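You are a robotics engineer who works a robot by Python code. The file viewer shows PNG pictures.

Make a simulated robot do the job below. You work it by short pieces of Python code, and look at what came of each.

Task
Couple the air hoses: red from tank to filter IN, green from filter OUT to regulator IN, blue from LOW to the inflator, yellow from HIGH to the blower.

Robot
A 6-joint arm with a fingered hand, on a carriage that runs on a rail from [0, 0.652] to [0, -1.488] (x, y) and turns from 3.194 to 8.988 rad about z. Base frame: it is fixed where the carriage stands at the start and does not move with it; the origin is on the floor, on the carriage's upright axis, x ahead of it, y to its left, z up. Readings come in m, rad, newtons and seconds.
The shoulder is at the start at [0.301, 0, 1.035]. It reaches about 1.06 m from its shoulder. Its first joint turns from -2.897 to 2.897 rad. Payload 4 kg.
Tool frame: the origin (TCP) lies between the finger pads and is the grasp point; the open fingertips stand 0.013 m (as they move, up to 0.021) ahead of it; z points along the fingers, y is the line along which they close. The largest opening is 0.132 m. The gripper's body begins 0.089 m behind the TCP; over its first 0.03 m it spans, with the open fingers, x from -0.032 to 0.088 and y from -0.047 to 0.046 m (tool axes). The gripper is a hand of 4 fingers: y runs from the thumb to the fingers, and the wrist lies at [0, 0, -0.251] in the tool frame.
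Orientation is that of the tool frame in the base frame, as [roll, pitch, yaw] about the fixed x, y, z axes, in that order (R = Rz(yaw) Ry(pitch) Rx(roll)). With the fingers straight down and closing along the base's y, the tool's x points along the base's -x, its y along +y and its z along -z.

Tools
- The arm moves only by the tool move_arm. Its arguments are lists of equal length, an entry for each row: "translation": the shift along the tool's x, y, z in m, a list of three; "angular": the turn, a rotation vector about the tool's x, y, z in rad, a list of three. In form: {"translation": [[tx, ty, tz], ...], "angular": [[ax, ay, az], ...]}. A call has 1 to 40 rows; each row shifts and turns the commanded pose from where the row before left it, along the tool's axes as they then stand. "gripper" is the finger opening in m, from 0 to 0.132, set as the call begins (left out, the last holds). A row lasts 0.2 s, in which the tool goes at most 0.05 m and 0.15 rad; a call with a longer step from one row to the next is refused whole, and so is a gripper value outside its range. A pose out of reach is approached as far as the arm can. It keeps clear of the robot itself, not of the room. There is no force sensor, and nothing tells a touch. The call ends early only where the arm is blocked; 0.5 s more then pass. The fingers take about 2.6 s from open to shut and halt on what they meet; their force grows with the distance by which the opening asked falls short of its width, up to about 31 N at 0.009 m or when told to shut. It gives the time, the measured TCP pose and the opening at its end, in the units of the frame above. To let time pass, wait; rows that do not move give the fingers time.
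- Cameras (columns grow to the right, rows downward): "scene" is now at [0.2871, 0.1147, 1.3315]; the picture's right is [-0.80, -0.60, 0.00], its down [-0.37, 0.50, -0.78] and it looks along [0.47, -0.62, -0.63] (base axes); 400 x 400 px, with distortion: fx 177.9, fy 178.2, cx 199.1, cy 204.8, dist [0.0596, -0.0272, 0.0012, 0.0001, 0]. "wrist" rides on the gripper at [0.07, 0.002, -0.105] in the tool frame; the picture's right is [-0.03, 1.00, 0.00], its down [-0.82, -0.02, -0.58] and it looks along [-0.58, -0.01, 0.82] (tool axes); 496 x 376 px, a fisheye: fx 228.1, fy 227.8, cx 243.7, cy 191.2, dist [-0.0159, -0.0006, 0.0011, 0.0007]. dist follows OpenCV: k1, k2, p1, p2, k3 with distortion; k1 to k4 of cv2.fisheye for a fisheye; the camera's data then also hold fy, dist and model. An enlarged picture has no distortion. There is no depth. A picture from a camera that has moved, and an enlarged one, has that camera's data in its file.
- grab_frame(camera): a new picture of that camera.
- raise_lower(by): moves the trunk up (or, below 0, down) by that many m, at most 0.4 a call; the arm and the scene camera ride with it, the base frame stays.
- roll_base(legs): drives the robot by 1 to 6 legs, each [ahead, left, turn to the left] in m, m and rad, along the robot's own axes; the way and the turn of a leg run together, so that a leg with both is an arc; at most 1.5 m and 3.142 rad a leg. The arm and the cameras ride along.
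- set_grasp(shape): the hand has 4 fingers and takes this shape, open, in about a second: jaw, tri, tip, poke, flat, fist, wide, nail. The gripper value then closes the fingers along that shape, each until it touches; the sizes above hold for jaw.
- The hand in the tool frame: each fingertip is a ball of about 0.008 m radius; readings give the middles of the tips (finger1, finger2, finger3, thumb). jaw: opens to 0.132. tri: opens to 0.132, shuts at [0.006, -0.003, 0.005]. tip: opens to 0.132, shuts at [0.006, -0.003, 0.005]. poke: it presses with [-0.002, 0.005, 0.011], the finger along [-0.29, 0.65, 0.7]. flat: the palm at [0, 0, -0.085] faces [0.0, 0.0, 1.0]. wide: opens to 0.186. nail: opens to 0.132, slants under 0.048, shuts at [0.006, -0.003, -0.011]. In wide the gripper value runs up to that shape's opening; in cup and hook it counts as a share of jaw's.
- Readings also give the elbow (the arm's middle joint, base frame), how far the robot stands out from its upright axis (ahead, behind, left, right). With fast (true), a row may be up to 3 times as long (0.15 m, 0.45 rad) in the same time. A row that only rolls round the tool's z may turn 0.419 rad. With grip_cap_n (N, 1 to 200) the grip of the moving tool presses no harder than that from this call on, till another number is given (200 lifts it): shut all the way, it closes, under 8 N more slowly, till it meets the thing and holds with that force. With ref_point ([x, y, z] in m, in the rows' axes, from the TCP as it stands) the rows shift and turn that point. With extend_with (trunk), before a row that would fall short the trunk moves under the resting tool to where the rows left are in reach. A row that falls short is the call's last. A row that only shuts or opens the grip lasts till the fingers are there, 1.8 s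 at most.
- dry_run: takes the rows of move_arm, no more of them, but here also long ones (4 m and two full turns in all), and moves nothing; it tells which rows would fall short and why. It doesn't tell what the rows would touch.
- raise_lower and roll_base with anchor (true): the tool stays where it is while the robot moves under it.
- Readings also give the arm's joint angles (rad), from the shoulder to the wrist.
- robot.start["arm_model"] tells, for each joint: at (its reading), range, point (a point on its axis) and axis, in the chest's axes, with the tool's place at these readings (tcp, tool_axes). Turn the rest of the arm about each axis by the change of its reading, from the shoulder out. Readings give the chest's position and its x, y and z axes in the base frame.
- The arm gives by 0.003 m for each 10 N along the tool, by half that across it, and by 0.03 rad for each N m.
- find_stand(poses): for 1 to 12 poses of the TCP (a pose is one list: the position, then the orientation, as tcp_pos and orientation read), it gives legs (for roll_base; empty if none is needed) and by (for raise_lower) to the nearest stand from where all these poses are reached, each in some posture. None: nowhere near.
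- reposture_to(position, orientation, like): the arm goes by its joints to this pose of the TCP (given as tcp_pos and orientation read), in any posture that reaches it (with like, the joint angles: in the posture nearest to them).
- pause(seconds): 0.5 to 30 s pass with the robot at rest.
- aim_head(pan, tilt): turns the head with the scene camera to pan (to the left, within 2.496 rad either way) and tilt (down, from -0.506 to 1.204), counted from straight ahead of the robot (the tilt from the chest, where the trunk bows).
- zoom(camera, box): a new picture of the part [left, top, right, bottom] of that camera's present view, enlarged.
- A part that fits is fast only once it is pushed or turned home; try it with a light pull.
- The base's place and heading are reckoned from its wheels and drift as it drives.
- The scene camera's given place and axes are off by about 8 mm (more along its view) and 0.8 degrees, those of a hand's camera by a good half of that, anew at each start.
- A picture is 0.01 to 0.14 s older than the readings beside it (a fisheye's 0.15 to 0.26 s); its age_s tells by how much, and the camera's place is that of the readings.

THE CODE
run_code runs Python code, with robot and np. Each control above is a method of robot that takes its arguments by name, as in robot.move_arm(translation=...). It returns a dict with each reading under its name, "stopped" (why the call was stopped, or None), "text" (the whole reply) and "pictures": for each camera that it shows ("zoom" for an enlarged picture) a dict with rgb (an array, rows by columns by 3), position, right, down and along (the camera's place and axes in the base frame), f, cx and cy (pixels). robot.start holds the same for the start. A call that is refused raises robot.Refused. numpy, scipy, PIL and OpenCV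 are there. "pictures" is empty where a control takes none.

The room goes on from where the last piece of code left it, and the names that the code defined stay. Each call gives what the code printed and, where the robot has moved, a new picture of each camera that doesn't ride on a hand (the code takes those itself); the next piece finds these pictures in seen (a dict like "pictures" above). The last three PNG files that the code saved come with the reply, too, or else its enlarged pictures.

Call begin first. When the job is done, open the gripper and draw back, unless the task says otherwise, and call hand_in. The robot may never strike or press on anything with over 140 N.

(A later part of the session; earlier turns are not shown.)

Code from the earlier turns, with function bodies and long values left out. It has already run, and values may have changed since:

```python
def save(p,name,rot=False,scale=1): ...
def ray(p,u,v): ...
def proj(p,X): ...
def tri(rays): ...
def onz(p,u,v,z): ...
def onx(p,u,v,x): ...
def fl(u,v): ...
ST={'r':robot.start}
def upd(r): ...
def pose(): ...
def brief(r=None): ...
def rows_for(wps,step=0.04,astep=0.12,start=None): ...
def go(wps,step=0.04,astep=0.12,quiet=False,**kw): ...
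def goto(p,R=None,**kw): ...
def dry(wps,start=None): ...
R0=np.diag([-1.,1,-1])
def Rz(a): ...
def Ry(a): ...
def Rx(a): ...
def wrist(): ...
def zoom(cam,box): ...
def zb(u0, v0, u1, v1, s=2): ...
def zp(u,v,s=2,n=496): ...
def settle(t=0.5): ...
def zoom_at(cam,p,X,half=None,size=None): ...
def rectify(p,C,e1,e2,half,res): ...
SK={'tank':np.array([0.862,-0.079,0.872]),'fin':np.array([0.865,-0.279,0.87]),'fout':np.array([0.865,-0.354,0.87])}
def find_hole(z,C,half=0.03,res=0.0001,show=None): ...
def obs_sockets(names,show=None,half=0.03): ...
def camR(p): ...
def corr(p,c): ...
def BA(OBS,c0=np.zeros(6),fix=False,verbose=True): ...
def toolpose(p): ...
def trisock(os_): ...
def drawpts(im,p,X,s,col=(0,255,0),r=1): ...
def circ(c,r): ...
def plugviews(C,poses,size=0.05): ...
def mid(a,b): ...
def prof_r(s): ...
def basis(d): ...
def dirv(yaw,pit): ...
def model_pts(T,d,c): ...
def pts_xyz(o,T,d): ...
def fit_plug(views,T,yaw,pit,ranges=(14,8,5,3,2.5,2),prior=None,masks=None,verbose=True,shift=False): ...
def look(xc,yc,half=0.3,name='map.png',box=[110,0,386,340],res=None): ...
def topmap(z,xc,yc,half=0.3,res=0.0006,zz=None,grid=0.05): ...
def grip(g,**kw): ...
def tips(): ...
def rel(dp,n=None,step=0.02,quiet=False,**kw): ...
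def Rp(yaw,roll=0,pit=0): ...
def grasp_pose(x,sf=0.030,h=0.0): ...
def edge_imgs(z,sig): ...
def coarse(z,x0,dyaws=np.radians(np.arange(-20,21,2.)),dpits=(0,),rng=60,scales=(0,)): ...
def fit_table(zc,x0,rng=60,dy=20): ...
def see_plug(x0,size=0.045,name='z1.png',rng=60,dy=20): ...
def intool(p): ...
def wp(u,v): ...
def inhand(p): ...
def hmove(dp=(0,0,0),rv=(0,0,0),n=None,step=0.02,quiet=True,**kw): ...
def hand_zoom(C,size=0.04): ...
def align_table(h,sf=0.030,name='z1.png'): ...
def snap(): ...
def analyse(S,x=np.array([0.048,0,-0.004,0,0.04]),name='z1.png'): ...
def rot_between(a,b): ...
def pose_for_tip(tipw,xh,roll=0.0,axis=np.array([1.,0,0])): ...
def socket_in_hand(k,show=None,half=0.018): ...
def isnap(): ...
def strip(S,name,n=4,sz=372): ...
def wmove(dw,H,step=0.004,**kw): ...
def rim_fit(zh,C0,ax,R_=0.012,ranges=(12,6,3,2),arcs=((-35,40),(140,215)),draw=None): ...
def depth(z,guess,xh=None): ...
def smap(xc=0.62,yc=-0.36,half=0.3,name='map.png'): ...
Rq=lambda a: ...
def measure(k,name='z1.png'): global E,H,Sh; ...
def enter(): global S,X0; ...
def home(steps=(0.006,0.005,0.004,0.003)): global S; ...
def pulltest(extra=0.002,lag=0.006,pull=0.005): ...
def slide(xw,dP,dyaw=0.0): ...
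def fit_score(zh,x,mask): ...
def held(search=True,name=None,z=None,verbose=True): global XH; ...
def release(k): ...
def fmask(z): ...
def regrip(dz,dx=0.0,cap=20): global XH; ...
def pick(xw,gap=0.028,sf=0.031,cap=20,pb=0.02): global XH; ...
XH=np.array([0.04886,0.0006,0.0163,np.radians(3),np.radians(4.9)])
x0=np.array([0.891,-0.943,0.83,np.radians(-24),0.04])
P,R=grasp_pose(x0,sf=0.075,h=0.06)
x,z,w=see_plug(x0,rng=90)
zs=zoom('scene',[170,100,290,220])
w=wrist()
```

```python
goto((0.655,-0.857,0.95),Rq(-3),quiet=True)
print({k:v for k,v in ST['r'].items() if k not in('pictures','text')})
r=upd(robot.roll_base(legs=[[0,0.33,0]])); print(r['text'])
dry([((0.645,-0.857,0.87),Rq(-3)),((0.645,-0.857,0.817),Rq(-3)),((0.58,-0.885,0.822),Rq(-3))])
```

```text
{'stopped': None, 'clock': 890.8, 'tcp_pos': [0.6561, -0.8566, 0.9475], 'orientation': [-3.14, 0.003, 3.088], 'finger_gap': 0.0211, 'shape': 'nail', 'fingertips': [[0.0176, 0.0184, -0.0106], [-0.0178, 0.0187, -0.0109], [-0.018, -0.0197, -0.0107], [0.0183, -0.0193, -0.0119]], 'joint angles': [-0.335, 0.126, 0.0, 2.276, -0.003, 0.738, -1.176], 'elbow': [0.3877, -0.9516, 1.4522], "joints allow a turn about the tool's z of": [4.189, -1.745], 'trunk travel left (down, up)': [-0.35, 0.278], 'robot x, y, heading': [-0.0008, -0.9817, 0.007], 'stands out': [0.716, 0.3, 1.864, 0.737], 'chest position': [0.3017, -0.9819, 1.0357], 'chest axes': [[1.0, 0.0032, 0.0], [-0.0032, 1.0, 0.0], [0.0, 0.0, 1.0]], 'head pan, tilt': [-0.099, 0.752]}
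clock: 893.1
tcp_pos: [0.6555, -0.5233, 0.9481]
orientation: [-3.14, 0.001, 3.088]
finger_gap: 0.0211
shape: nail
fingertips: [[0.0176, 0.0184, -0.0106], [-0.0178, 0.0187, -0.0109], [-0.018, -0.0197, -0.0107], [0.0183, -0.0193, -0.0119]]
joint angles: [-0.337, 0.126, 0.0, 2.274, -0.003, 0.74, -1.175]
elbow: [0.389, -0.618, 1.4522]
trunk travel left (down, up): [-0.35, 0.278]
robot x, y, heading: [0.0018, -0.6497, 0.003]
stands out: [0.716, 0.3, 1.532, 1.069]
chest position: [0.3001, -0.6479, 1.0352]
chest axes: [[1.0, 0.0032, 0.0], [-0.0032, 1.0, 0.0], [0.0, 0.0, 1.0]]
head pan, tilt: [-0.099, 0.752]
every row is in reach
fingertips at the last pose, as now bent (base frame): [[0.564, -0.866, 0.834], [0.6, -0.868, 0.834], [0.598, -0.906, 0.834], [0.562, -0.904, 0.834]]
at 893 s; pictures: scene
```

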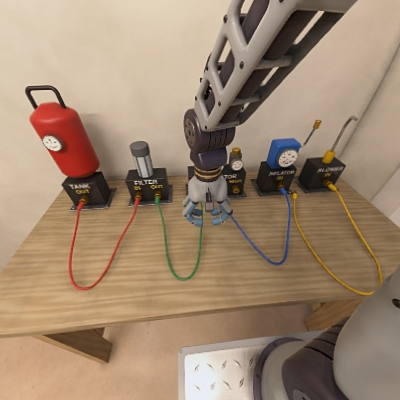

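```python
go([((0.645,-0.857,0.95),Rq(-2)),((0.645,-0.857,0.85),Rq(-2))],step=0.03); settle(0.6)
z=look(0.66,-0.86,0.08,box=[130,40,366,300])
brief(ST['r'])
```

```text
t 897.4 pos [0.6467, -0.8578, 0.8497] ori [3.141, 0.004, 3.104] gap 0.0212 q [0.552, 0.377, 0.0, 2.278, 0.005, 0.487, -2.089] stopped None
t 898.5 pos [0.6465, -0.8577, 0.8498] ori [3.141, 0.004, 3.104] gap 0.0212 q [0.552, 0.377, 0.0, 2.278, 0.005, 0.487, -2.089] stopped None
at 899 s; pictures: scene, map.png
```

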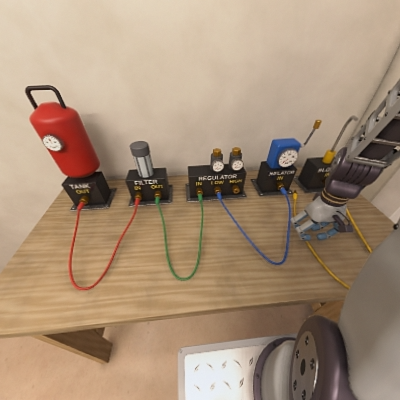

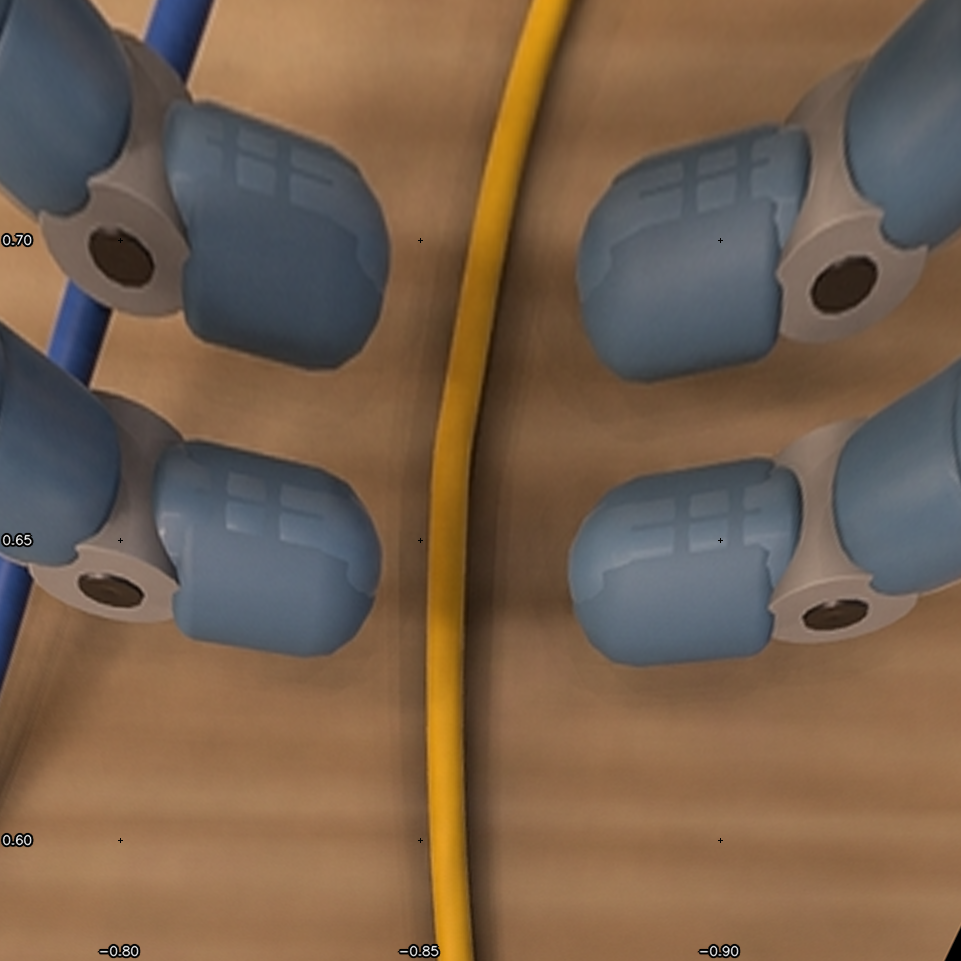

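```python
goto((0.645,-0.8547,0.835),Rq(-2),step=0.008,quiet=True); goto((0.645,-0.8547,0.8172),Rq(-2),step=0.006); settle()
grip(0.0,grip_cap_n=5); settle(0.6); tips()
hmove((0,0,0.004),step=0.004)
goto((0.585,-0.882,0.8215),Rq(-3),step=0.008); settle(0.6); tips()
w=wrist(); save(w,'z2.png',True,2)
zs=zoom('scene',[240,130,400,310]); save(zs,'z3.png',False,2)
```

```text
t 900.5 pos [0.646, -0.8553, 0.8171] ori [3.141, -0.006, 3.111] gap 0.0214 q [0.545, 0.45, 0.0, 2.293, -0.002, 0.405, -2.082] stopped None
gap 0.0 [[0.0185, 0.0085, -0.0088], [-0.0184, 0.0089, -0.0092], [-0.0181, -0.0087, -0.0083], [0.0187, -0.0103, -0.0089]]
t 905.1 pos [0.5825, -0.8824, 0.8211] ori [-3.137, 0.002, 3.088] gap 0.0 q [0.696, 0.389, 0.0, 2.4, -0.005, 0.346, -2.208] stopped None
gap 0.0 [[0.0182, 0.0086, -0.01], [-0.0184, 0.0094, -0.0097], [-0.0186, -0.01, -0.0098], [0.0188, -0.0096, -0.0098]]
at 906 s; pictures: scene, z2.png, z3.png
```

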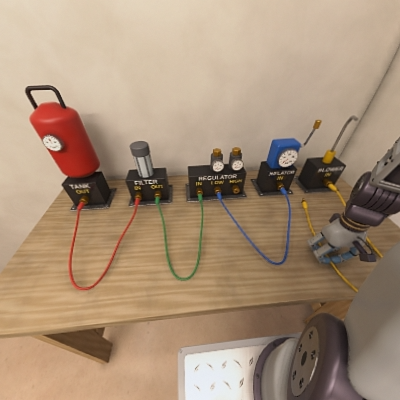

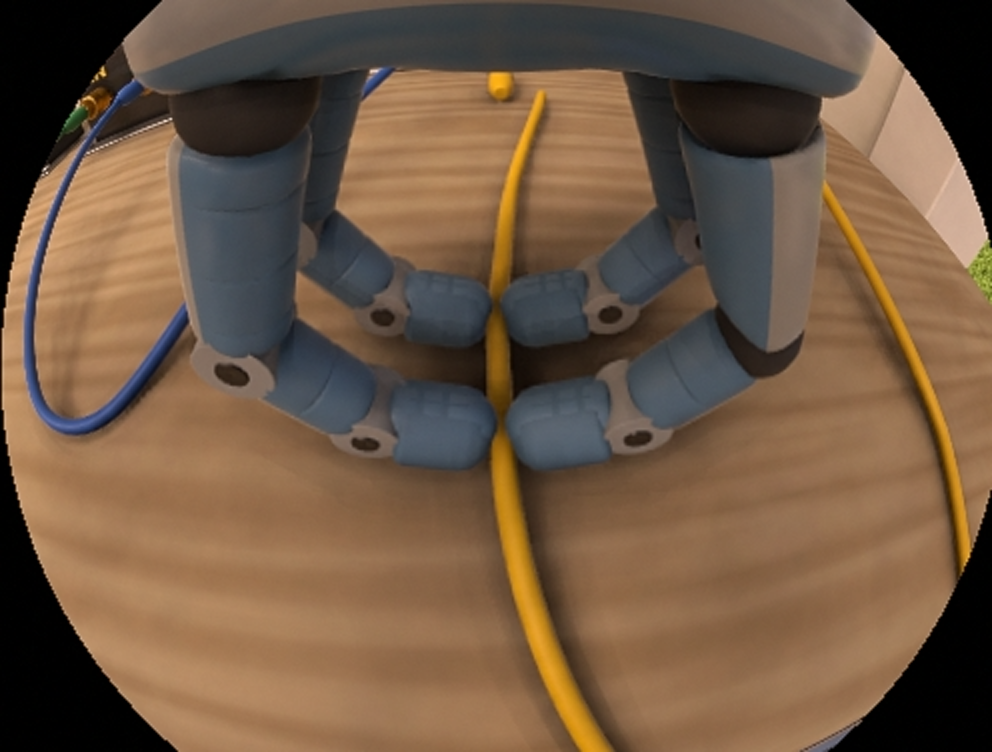

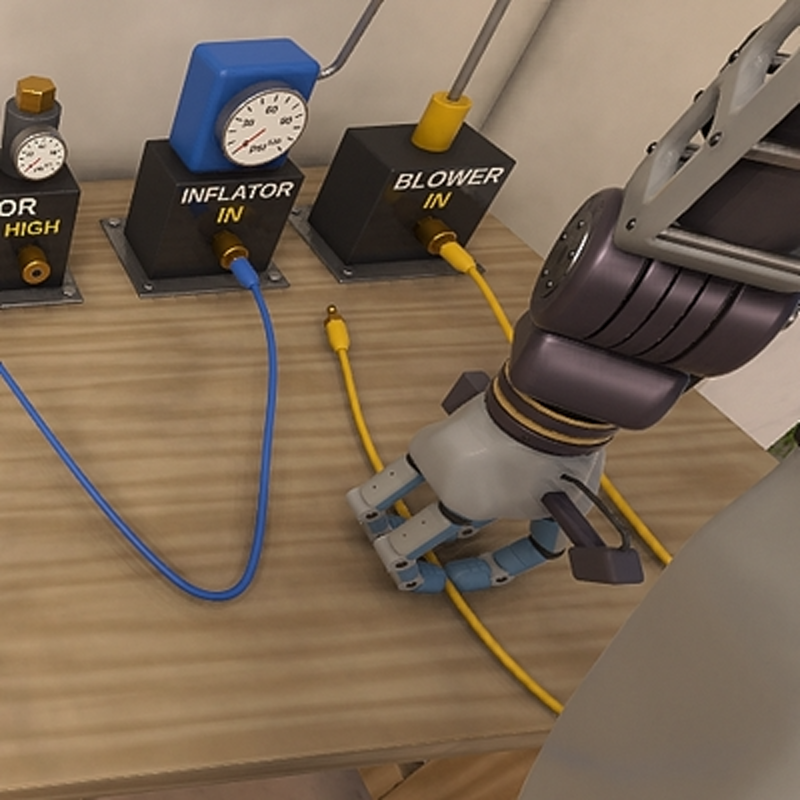

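```python
z=zoom('wrist',[180,280,300,376]); save(z,'z1.png',True,2)
zs=zoom('scene',[290,180,370,260]); save(zs,'z3.png',False,2)
print(z['position'],z['along'])
```

```text
[ 0.513  -0.8778  0.9255] [ 0.5767 -0.049  -0.8155]
at 907 s; pictures: z1.png, z3.png
```

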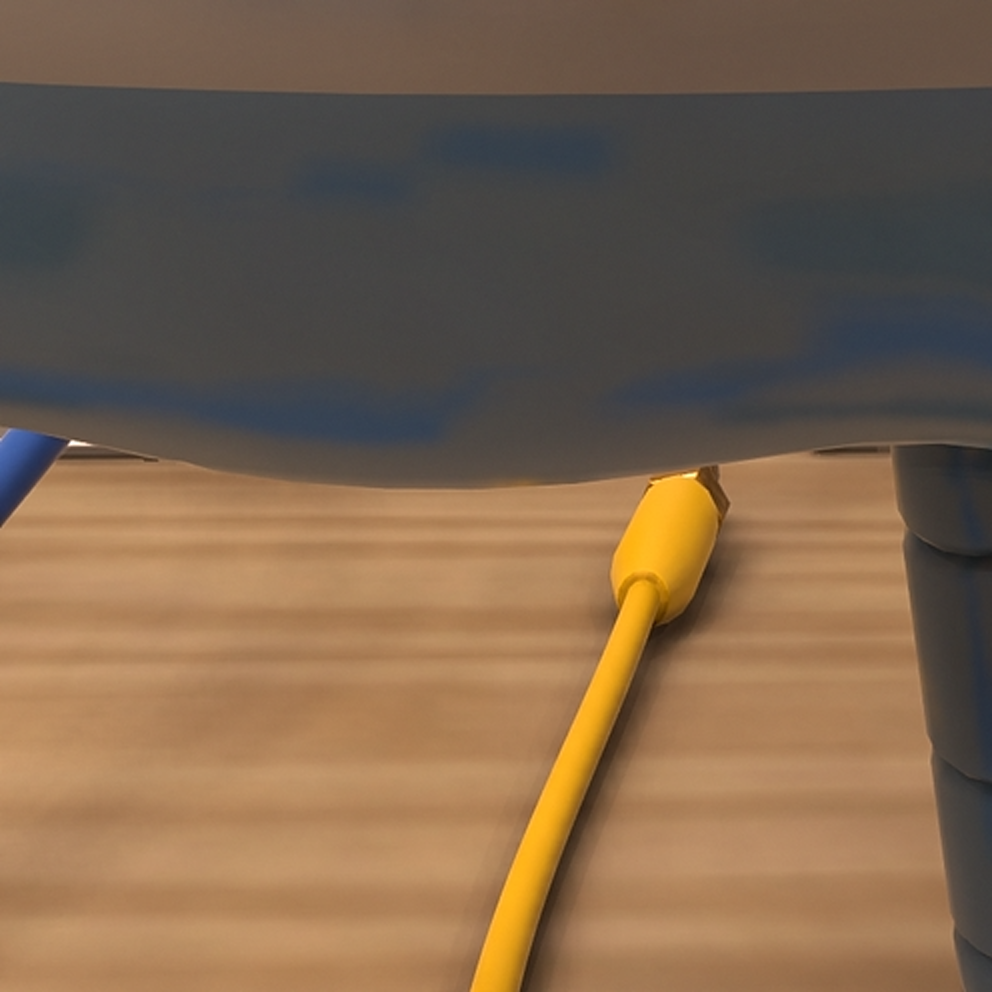

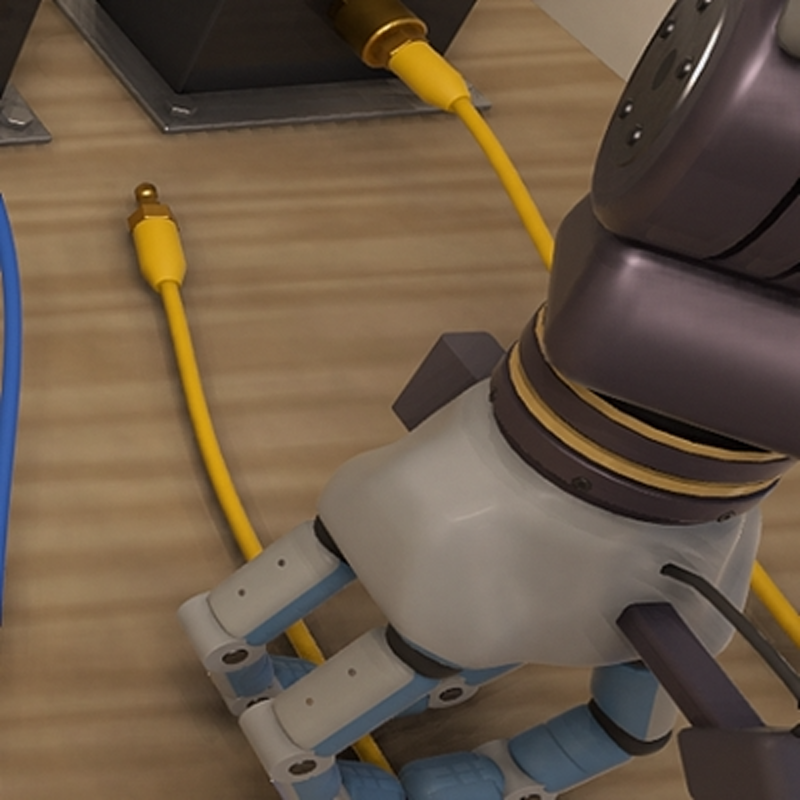

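```python
hmove((0,0,-0.003),step=0.003); grip(0.024); settle(); hmove((0,0,0.05),step=0.015)
goto((0.68,-0.92,1.0),Rq(-10),gripper=0.132)
z=look(0.7,-0.92,0.2)
zs=zoom('scene',[270,100,400,230]); save(zs,'z3.png',False,2)
```

```text
t 911.7 pos [0.6801, -0.9198, 0.9995] ori [-3.14, 0.001, 2.969] gap 0.1068 q [0.627, 0.236, 0.0, 1.963, -0.002, 0.941, -2.019] stopped None
at 912 s; pictures: scene, map.png, z3.png
```

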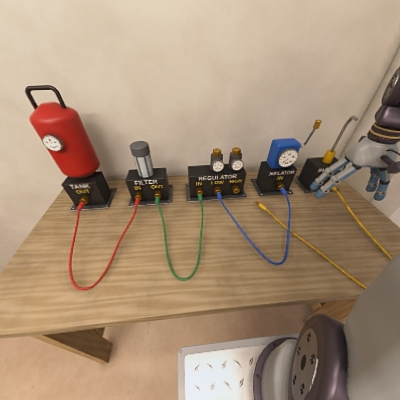

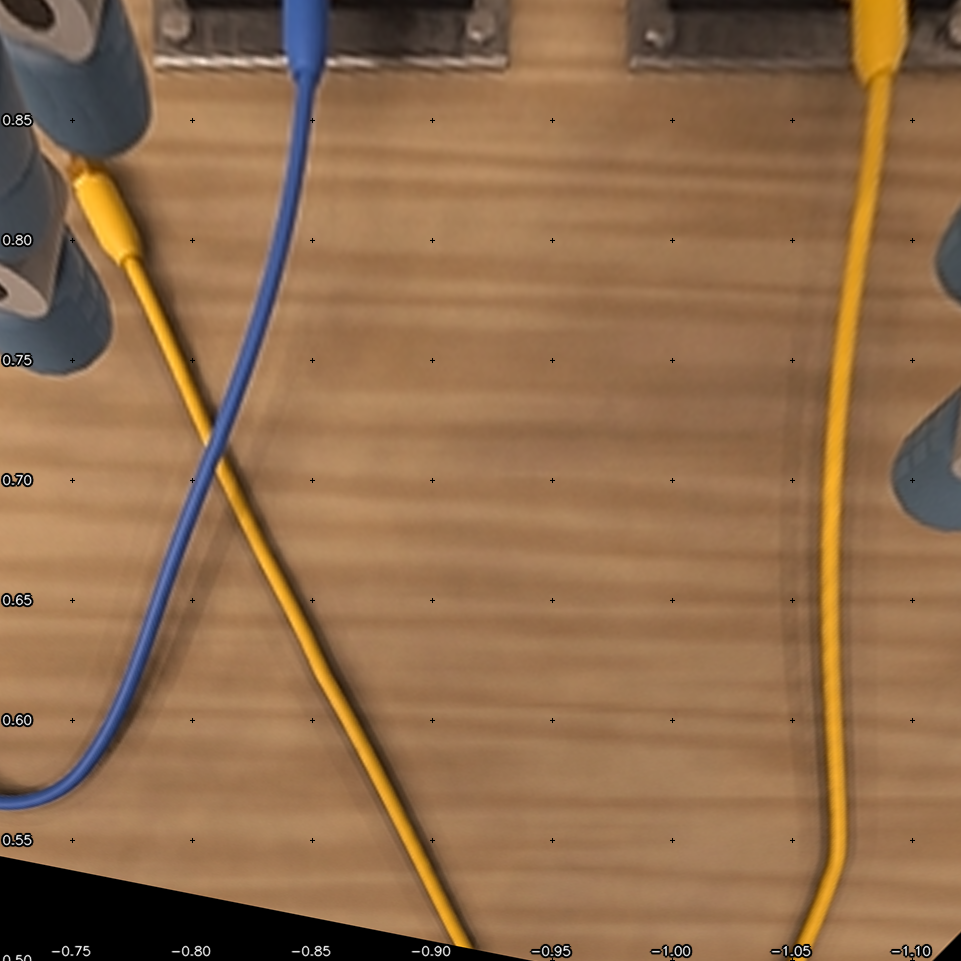

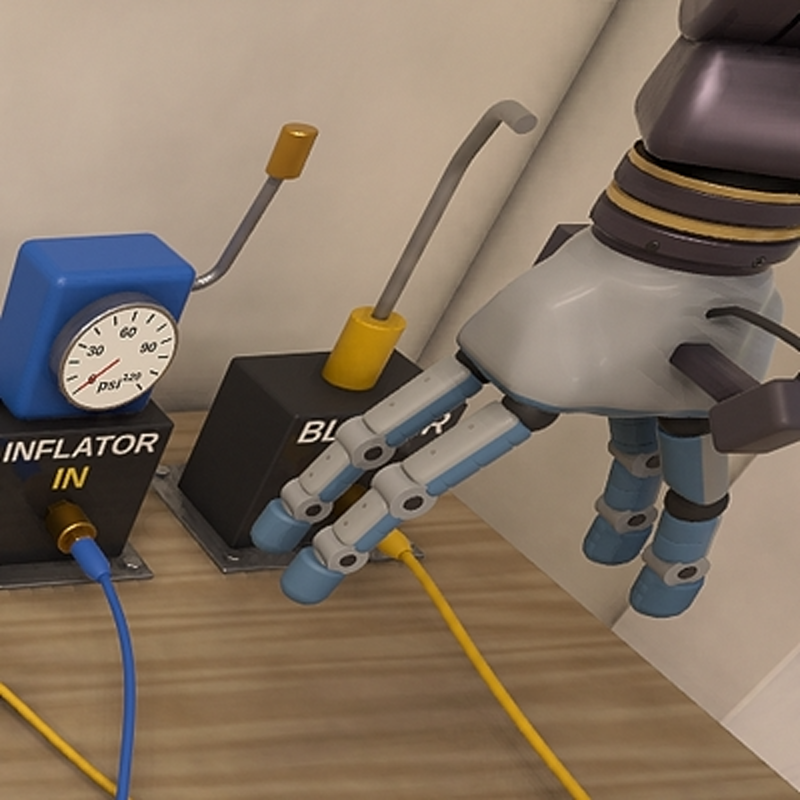

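```python
x0=np.array([0.845,-0.745,0.83,np.radians(25),0.04])
P,R=grasp_pose(x0,h=0.045); print(P)
goto((0.74,-0.79,0.97),Rq(20),gripper=0.028); settle(1.0)
goto(P+[-0.005,0,0.02],R,step=0.02)
x,z,w=see_plug(x0,rng=90); print(x,np.degrees(x[3]))
save(w,'z2.png',True,2)
zs=zoom('scene',[190,90,330,230]); save(zs,'z3.png',False,2)
```

```text
[ 0.8015 -0.7653  0.8805]
t 913.8 pos [0.7382, -0.7908, 0.9708] ori [3.137, -0.004, -2.797] gap 0.0594 q [0.316, 0.262, 0.0, 2.011, 0.003, 0.873, -2.232] stopped None
t 916.4 pos [0.7973, -0.7654, 0.899] ori [-3.138, 0.006, -2.705] gap 0.0286 q [0.236, 0.457, 0.0, 1.934, 0.003, 0.744, -2.241] stopped None
coarse [ 0.841  -0.751   0.8315  0.4712  0.04  ] 6.27618037262664
tip [ 0.8416 -0.7515  0.8304] yaw,pit deg [26.03  2.38] sd mm [0.09 0.04 0.15] [0.04 0.19] n [103] mad px 0.25 shift [ 0. -0.]
[ 0.8416 -0.7515  0.8304  0.4543  0.0415] 26.028517432826725
at 917 s; pictures: scene, z1.png, z2.png, z3.png
```

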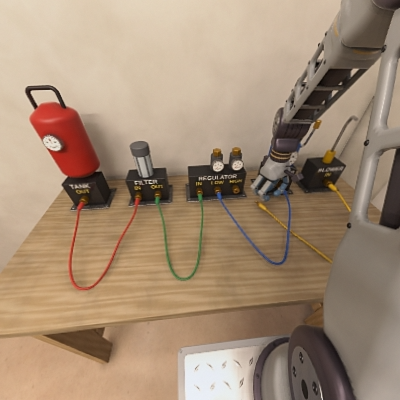

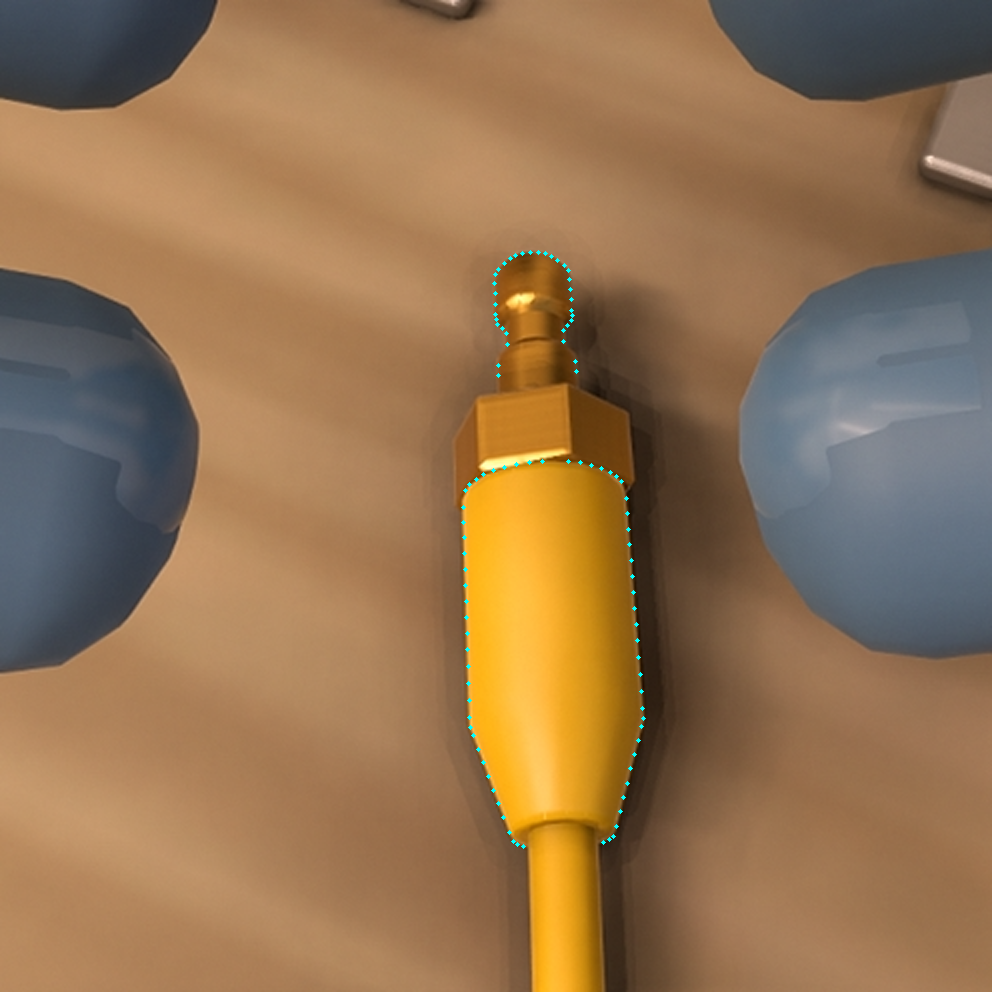

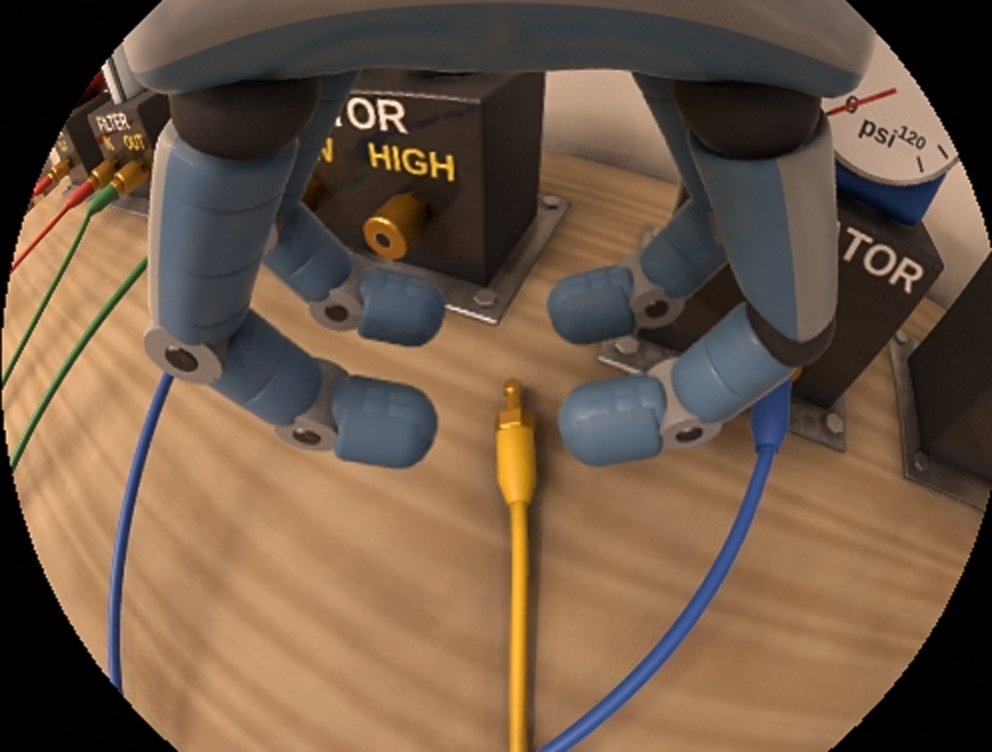

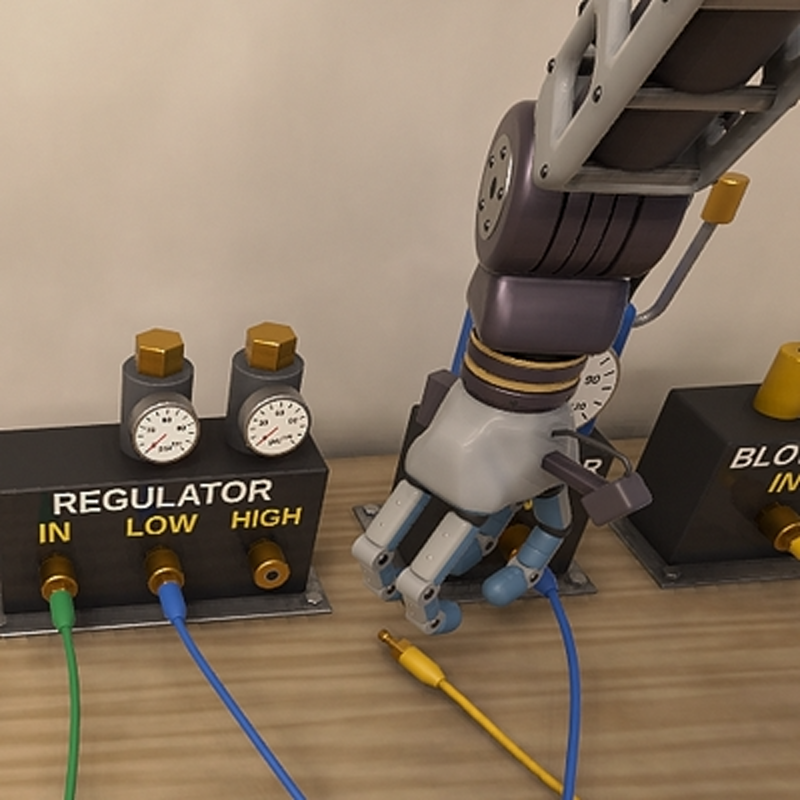

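```python
pick(x)
```

```text
tip [ 0.0491 -0.002  -0.0148] yaw,pit deg [0.03 1.99] sd mm [0.12 0.03 0.13] [0.04 0.23] n [95] mad px 0.27 shift [-0. -0.]
offset [ 0.0001 -0.0021 -0.0148] z at front pair -0.01586925432149342 tcp [0.7982, -0.7715, 0.8455]
t 920.1 pos [0.7984, -0.7741, 0.8171] ori [3.14, 0.017, -2.689] gap 0.0286 q [0.257, 0.6, 0.0, 1.965, 0.023, 0.564, -2.295] stopped None
t 920.6 tip [48.9217 -0.3235 12.8702] yaw/pit [0.1 0.8] at front pair s,y,z [30.9 -0.4 12.4] gaps f/r [27.3 28.4] z [-10.4  -9.5 -10.5 -10.8] tcpz 0.8169
t 922.1 tip [49.052   0.0464 14.2167] yaw/pit [1.6 3. ] at front pair s,y,z [31.1 -0.8 12.6] gaps f/r [15.2  2.9] z [-10.  -11.2  -9.4  -9.9] tcpz 0.8175
t 923.6 tip [49.2308  0.1904 15.1214] yaw/pit [2.  3.8] at front pair s,y,z [31.3 -0.9 13. ] gaps f/r [11.9  2.6] z [-10.  -11.2 -10.8 -10.3] tcpz 0.8324
t 925.0 tip [49.187  -0.1431 16.2914] yaw/pit [1.8 4.2] at front pair s,y,z [31.3 -1.1 14. ] gaps f/r [8.4 1.7] z [-11.5 -11.6 -10.8 -10.3] tcpz 0.8324
held tip mm [49.1706 -0.1491 16.3095] yaw/pit [1.8  4.22] scores [np.float64(7.53), np.float64(7.53), np.float64(7.53)]
at 925 s; pictures: scene, z3.png, z1.png
```

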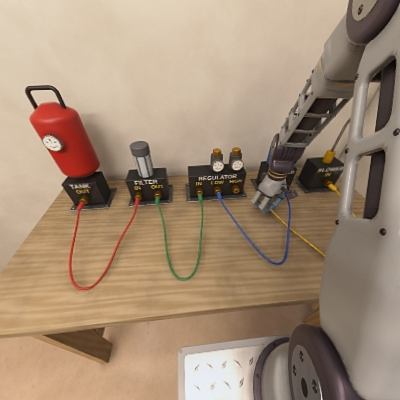

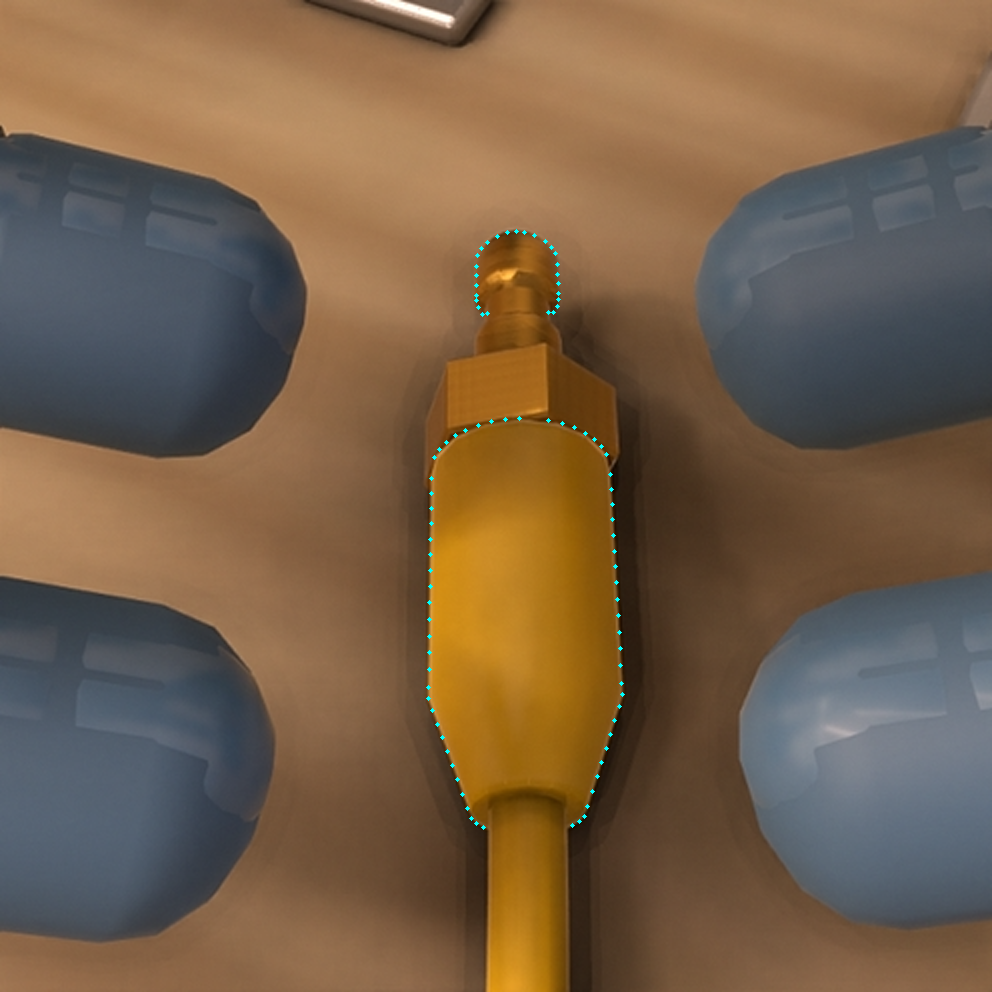

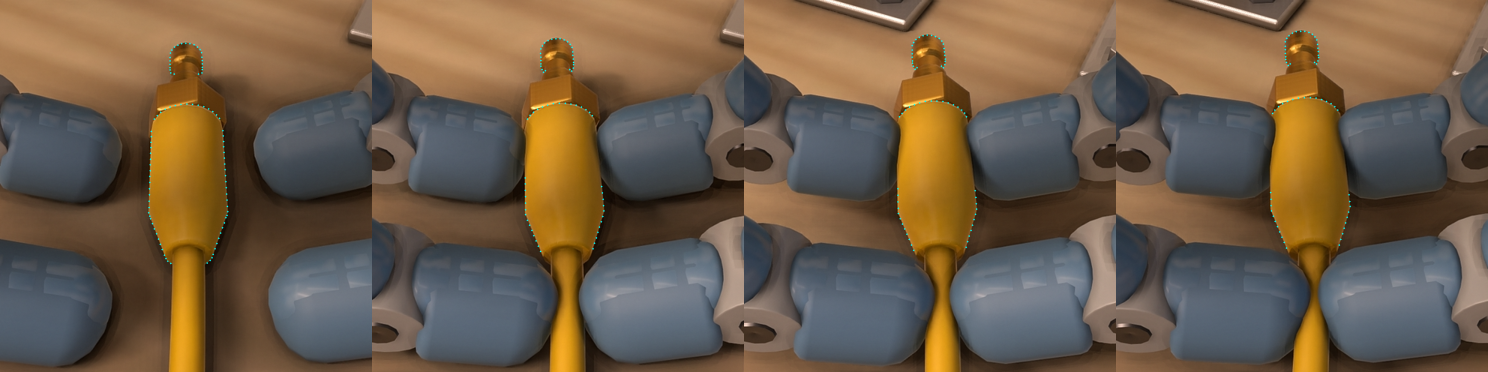

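```python
hmove((0,0,0.02),step=0.008)
P,R=pose_for_tip(SK['high']-[0.025,0,0],XH,0.0); print(P)
go([((0.785,-0.73,0.855),Rq(14)),(P-[0.008,0,0],R),(P,R)],step=0.012,astep=0.05)
C=measure('high')
zs=zoom('scene',[170,110,330,300]); save(zs,'z3.png',False,2)
```

```text
[ 0.7928 -0.6753  0.8583]
t 933.1 pos [0.7924, -0.6759, 0.86] ori [-3.142, -0.073, 3.119] gap 0.0054 q [0.058, 0.525, 0.0, 1.951, -0.003, 0.74, -1.599] stopped None
held tip mm [49.2614 -0.2916 16.2814] yaw/pit [1.57 4.42] scores [np.float64(7.39), np.float64(7.39), np.float64(7.39)]
high world by size [ 0.8676 -0.6729  0.873 ] rms 0.063 | tool [ 0.7924 -0.6745  0.8612] hand rot deg [ 0.04  4.26 -1.28]
bore - tip (world axes) mm [24.8726  2.9941 -0.7526] plug dir [1.     0.0049 0.0028]
at 934 s; pictures: scene, z1.png, z3.png
```

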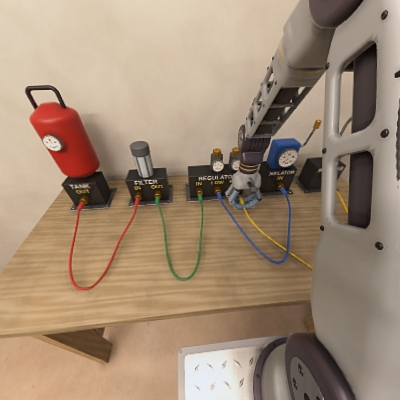

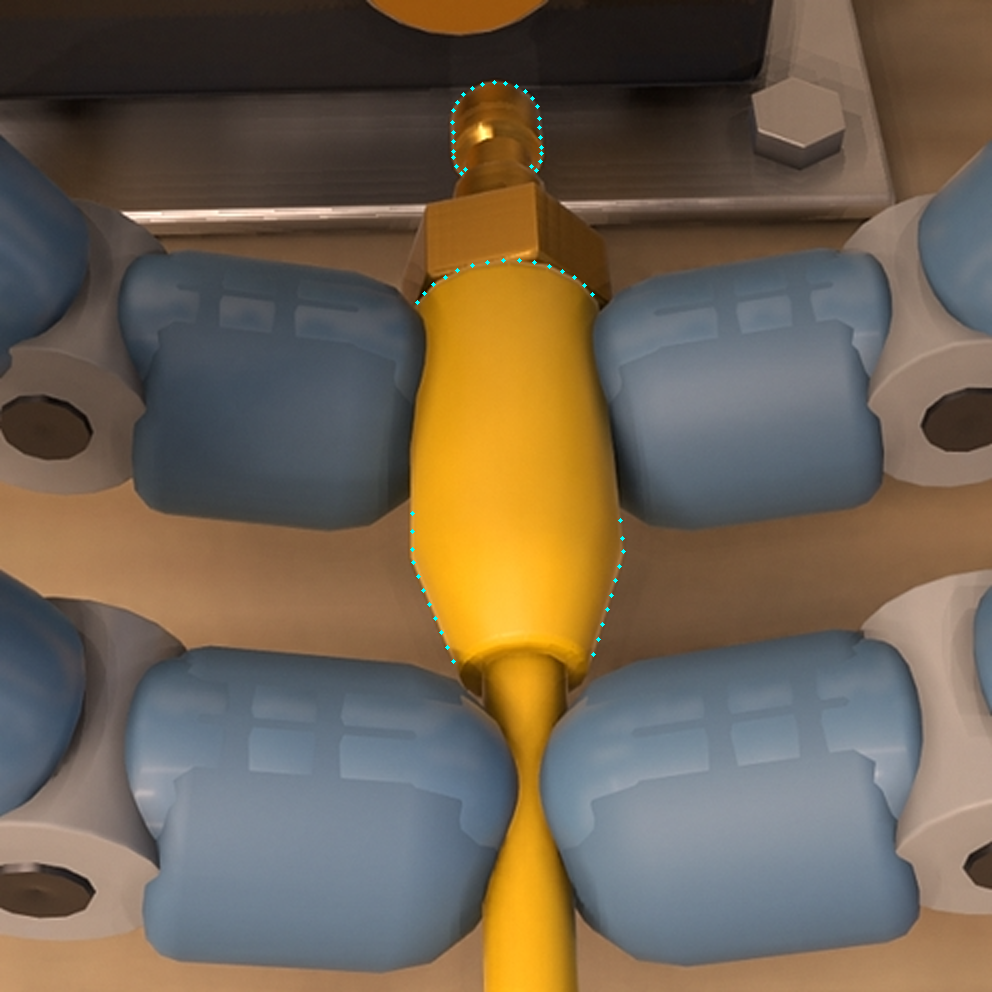

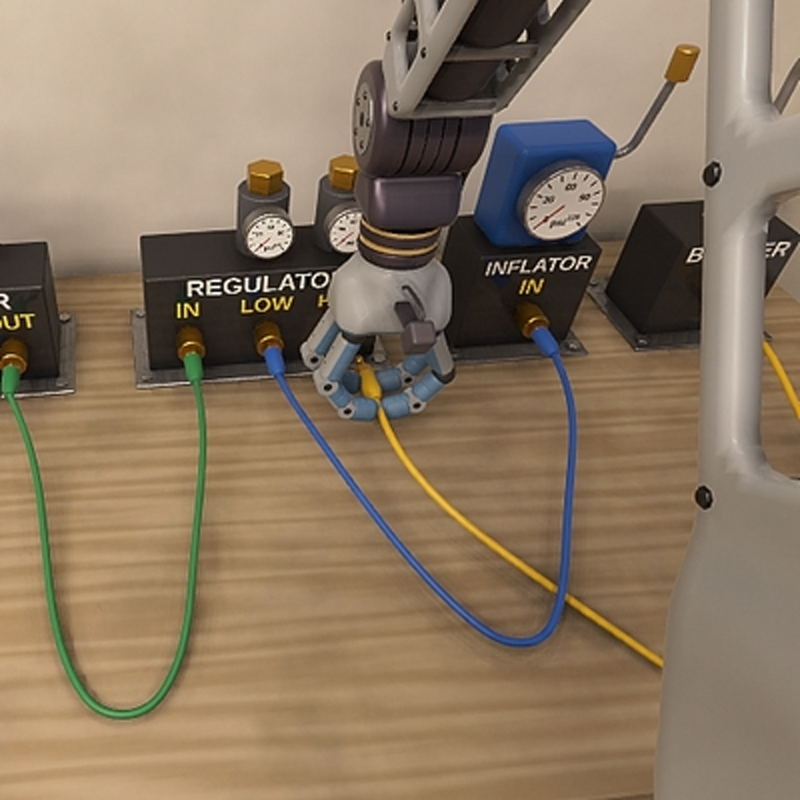

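```python
obs=[([290,180,370,260],(445,333),(0.5825,-0.8824,0.8211),-3),([270,100,400,230],(555,225),(0.6801,-0.9198,0.9995),-10),([190,90,330,230],(430,372),(0.7973,-0.7654,0.899),25)]
A=np.zeros((3,3)); b=np.zeros(3); L=[]
for box,(u,v),p,yw in obs:
    z=zoom('scene',box); u/=2; v/=2
    d=np.array(z['along'])+np.array(z['right'])*(u-z['cx'])/z['f']+np.array(z['down'])*(v-z['cy'])/z['f']; d/=np.linalg.norm(d)
    Rh=Rz(np.radians(yw)); o=Rh.T@(np.array(z['position'])-p); d=Rh.T@d
    M=np.eye(3)-np.outer(d,d); A+=M; b+=M@o; L.append((M,o))
X_=np.linalg.solve(A,b); print('corner in hand frame',X_,[np.linalg.norm(M@(X_-o)).round(4) for M,o in L])
w=wrist(); save(w,'z2.png',True,2)
```

```text
corner in hand frame [0.0573 0.0068 0.1358] [np.float64(0.0011), np.float64(0.0021), np.float64(0.0012)]
at 934 s; pictures: z2.png
```

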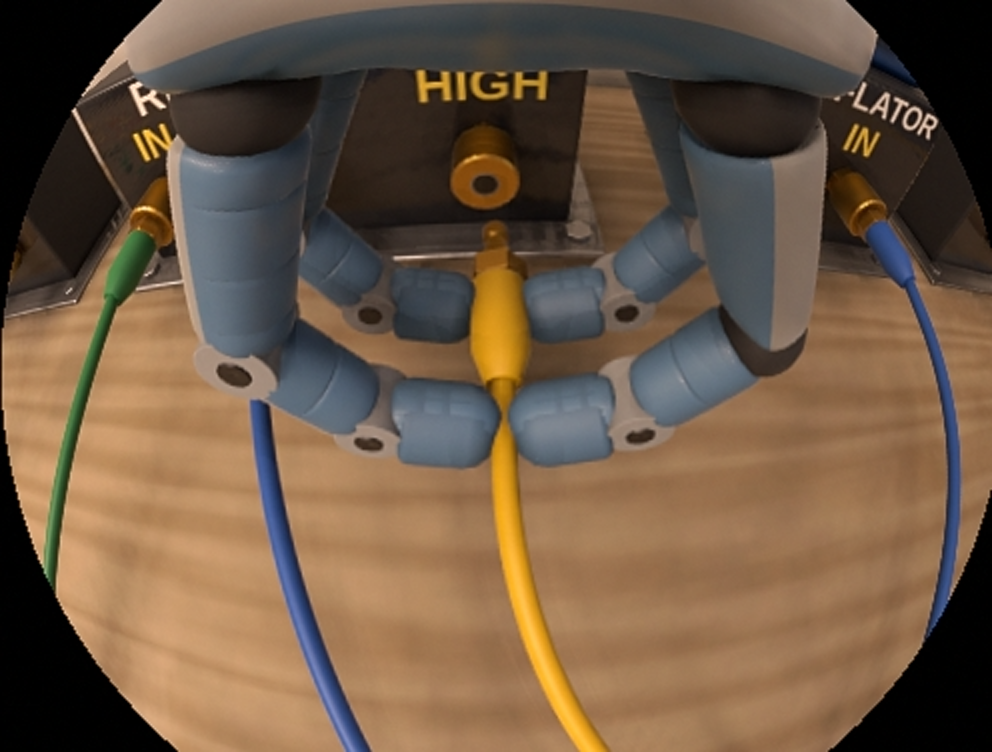

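```python
z=zoom('scene',[190,90,330,230])
def rayx(z,u,v,x):
    d=np.array(z['along'])+np.array(z['right'])*(u/2-z['cx'])/z['f']+np.array(z['down'])*(v/2-z['cy'])/z['f']
    o=np.array(z['position']); return o+d*(x-o[0])/d[0]
print('socket',rayx(z,272,573,0.8675))
for n,(u,v) in dict(gc=(277,425),gtop=(277,393),gleft=(243,425),gright=(312,425),hex=(272,335)).items(): print(n,rayx(z,u,v,0.893),rayx(z,u,v,0.91))
print('box top edge',rayx(z,270,478,0.897))
print('inflator body',rayx(z,462,310,0.91))
# housing corners from view A
zA=zoom('scene',[290,180,370,260]); o=Rz(np.radians(-3)).T@(np.array(zA['position'])-np.array((0.5825,-0.8824,0.8211)))
for u,v in [(445,333),(393,407),(490,333),(410,428)]:
    d=np.array(zA['along'])+np.array(zA['right'])*(u/2-zA['cx'])/zA['f']+np.array(zA['down'])*(v/2-zA['cy'])/zA['f']; d=Rz(np.radians(-3)).T@d
    print((u,v),'at y=+.008',o+d*(0.008-o[1])/d[1],'at y=-.008',o+d*(-0.008-o[1])/d[1])
```

```text
socket [ 0.8675 -0.6716  0.8744]
gc [ 0.893  -0.6664  0.9767] [ 0.91   -0.6723  0.9663]
gtop [ 0.893  -0.6629  0.9998] [ 0.91   -0.6688  0.9901]
gleft [ 0.893  -0.6438  0.978 ] [ 0.91   -0.6491  0.9677]
gright [ 0.893  -0.6898  0.9754] [ 0.91   -0.6964  0.965 ]
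hex [ 0.893  -0.654   1.0391] [ 0.91   -0.6595  1.0306]
box top edge [ 0.897  -0.6691  0.9334]
inflator body [ 0.91   -0.7787  1.0416]
(445, 333) at y=+.008 [0.0557 0.008  0.1385] at y=-.008 [ 0.0695 -0.008   0.1236]
(393, 407) at y=+.008 [0.0553 0.008  0.108 ] at y=-.008 [ 0.069  -0.008   0.0919]
(490, 333) at y=+.008 [0.0446 0.008  0.1498] at y=-.008 [ 0.0579 -0.008   0.1354]
(410, 428) at y=+.008 [0.0468 0.008  0.1083] at y=-.008 [ 0.0603 -0.008   0.0922]
at 934 s; pictures: 1413_zoom.png, 1414_zoom.png
```

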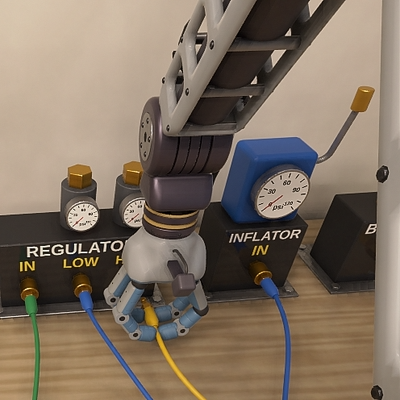

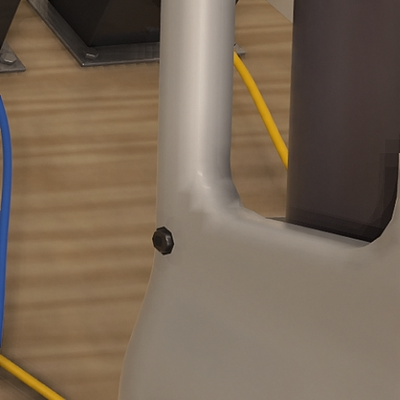

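```python
P,R=pose_for_tip(np.array([0.8676,-0.6729,0.872])-[0.025,0,0],XH,0.33); print(P)
goto(P,R,step=0.005,astep=0.05)
C=measure('high')
zs=zoom('scene',[190,90,330,230]); save(zs,'z3.png',False,2)
```

```text
[ 0.7923 -0.6673  0.8608]
t 936.1 pos [0.7916, -0.6655, 0.8615] ori [2.813, -0.083, 3.133] gap 0.0048 q [0.195, 0.562, 0.0, 1.93, 0.421, 0.84, -2.054] stopped None
held tip mm [50.0223 -0.2607 15.7006] yaw/pit [1.47 4.71] scores [np.float64(7.35), np.float64(7.35), np.float64(7.34)]
high world by size [ 0.8672 -0.6743  0.8718] rms 0.063 | tool [ 0.7912 -0.666   0.8613] hand rot deg [18.91  4.7  -1.19]
bore - tip (world axes) mm [24.9309 -2.6076 -0.0258] plug dir [ 1.     -0.0095  0.0021]
at 937 s; pictures: scene, z1.png, z3.png
```

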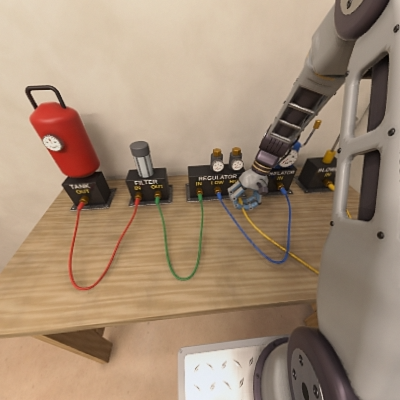

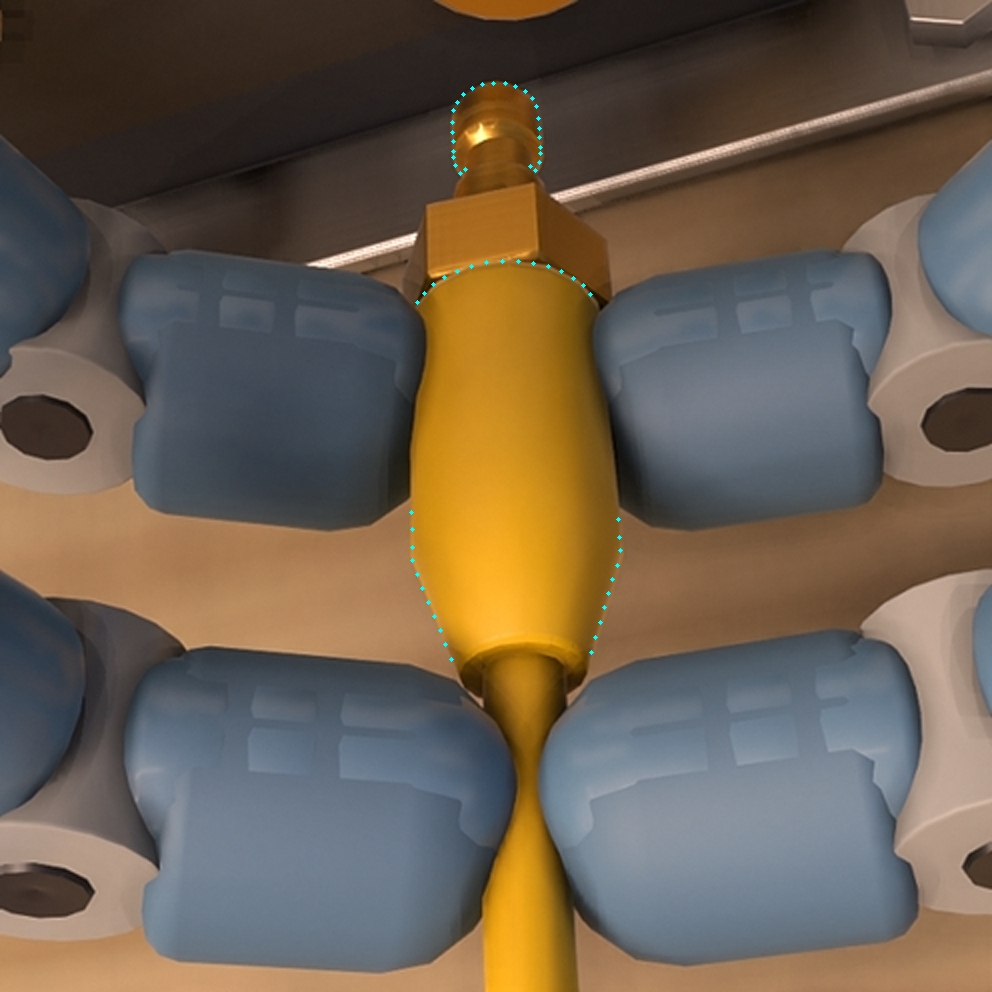

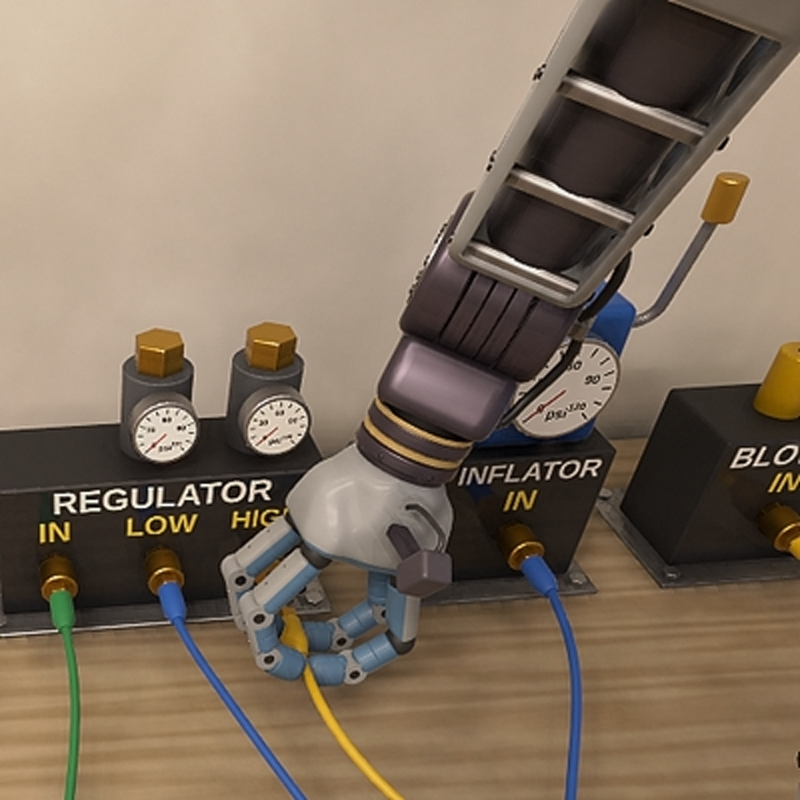

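```python
enter()
```

```text
[ 0.0182 -0.0025 -0.0014]
[ 0.0232 -0.0035 -0.001 ]
[ 0.0279 -0.0042 -0.0003]
[ 0.0301 -0.0039  0.0003]
at 942 s; pictures: scene, z1.png
```

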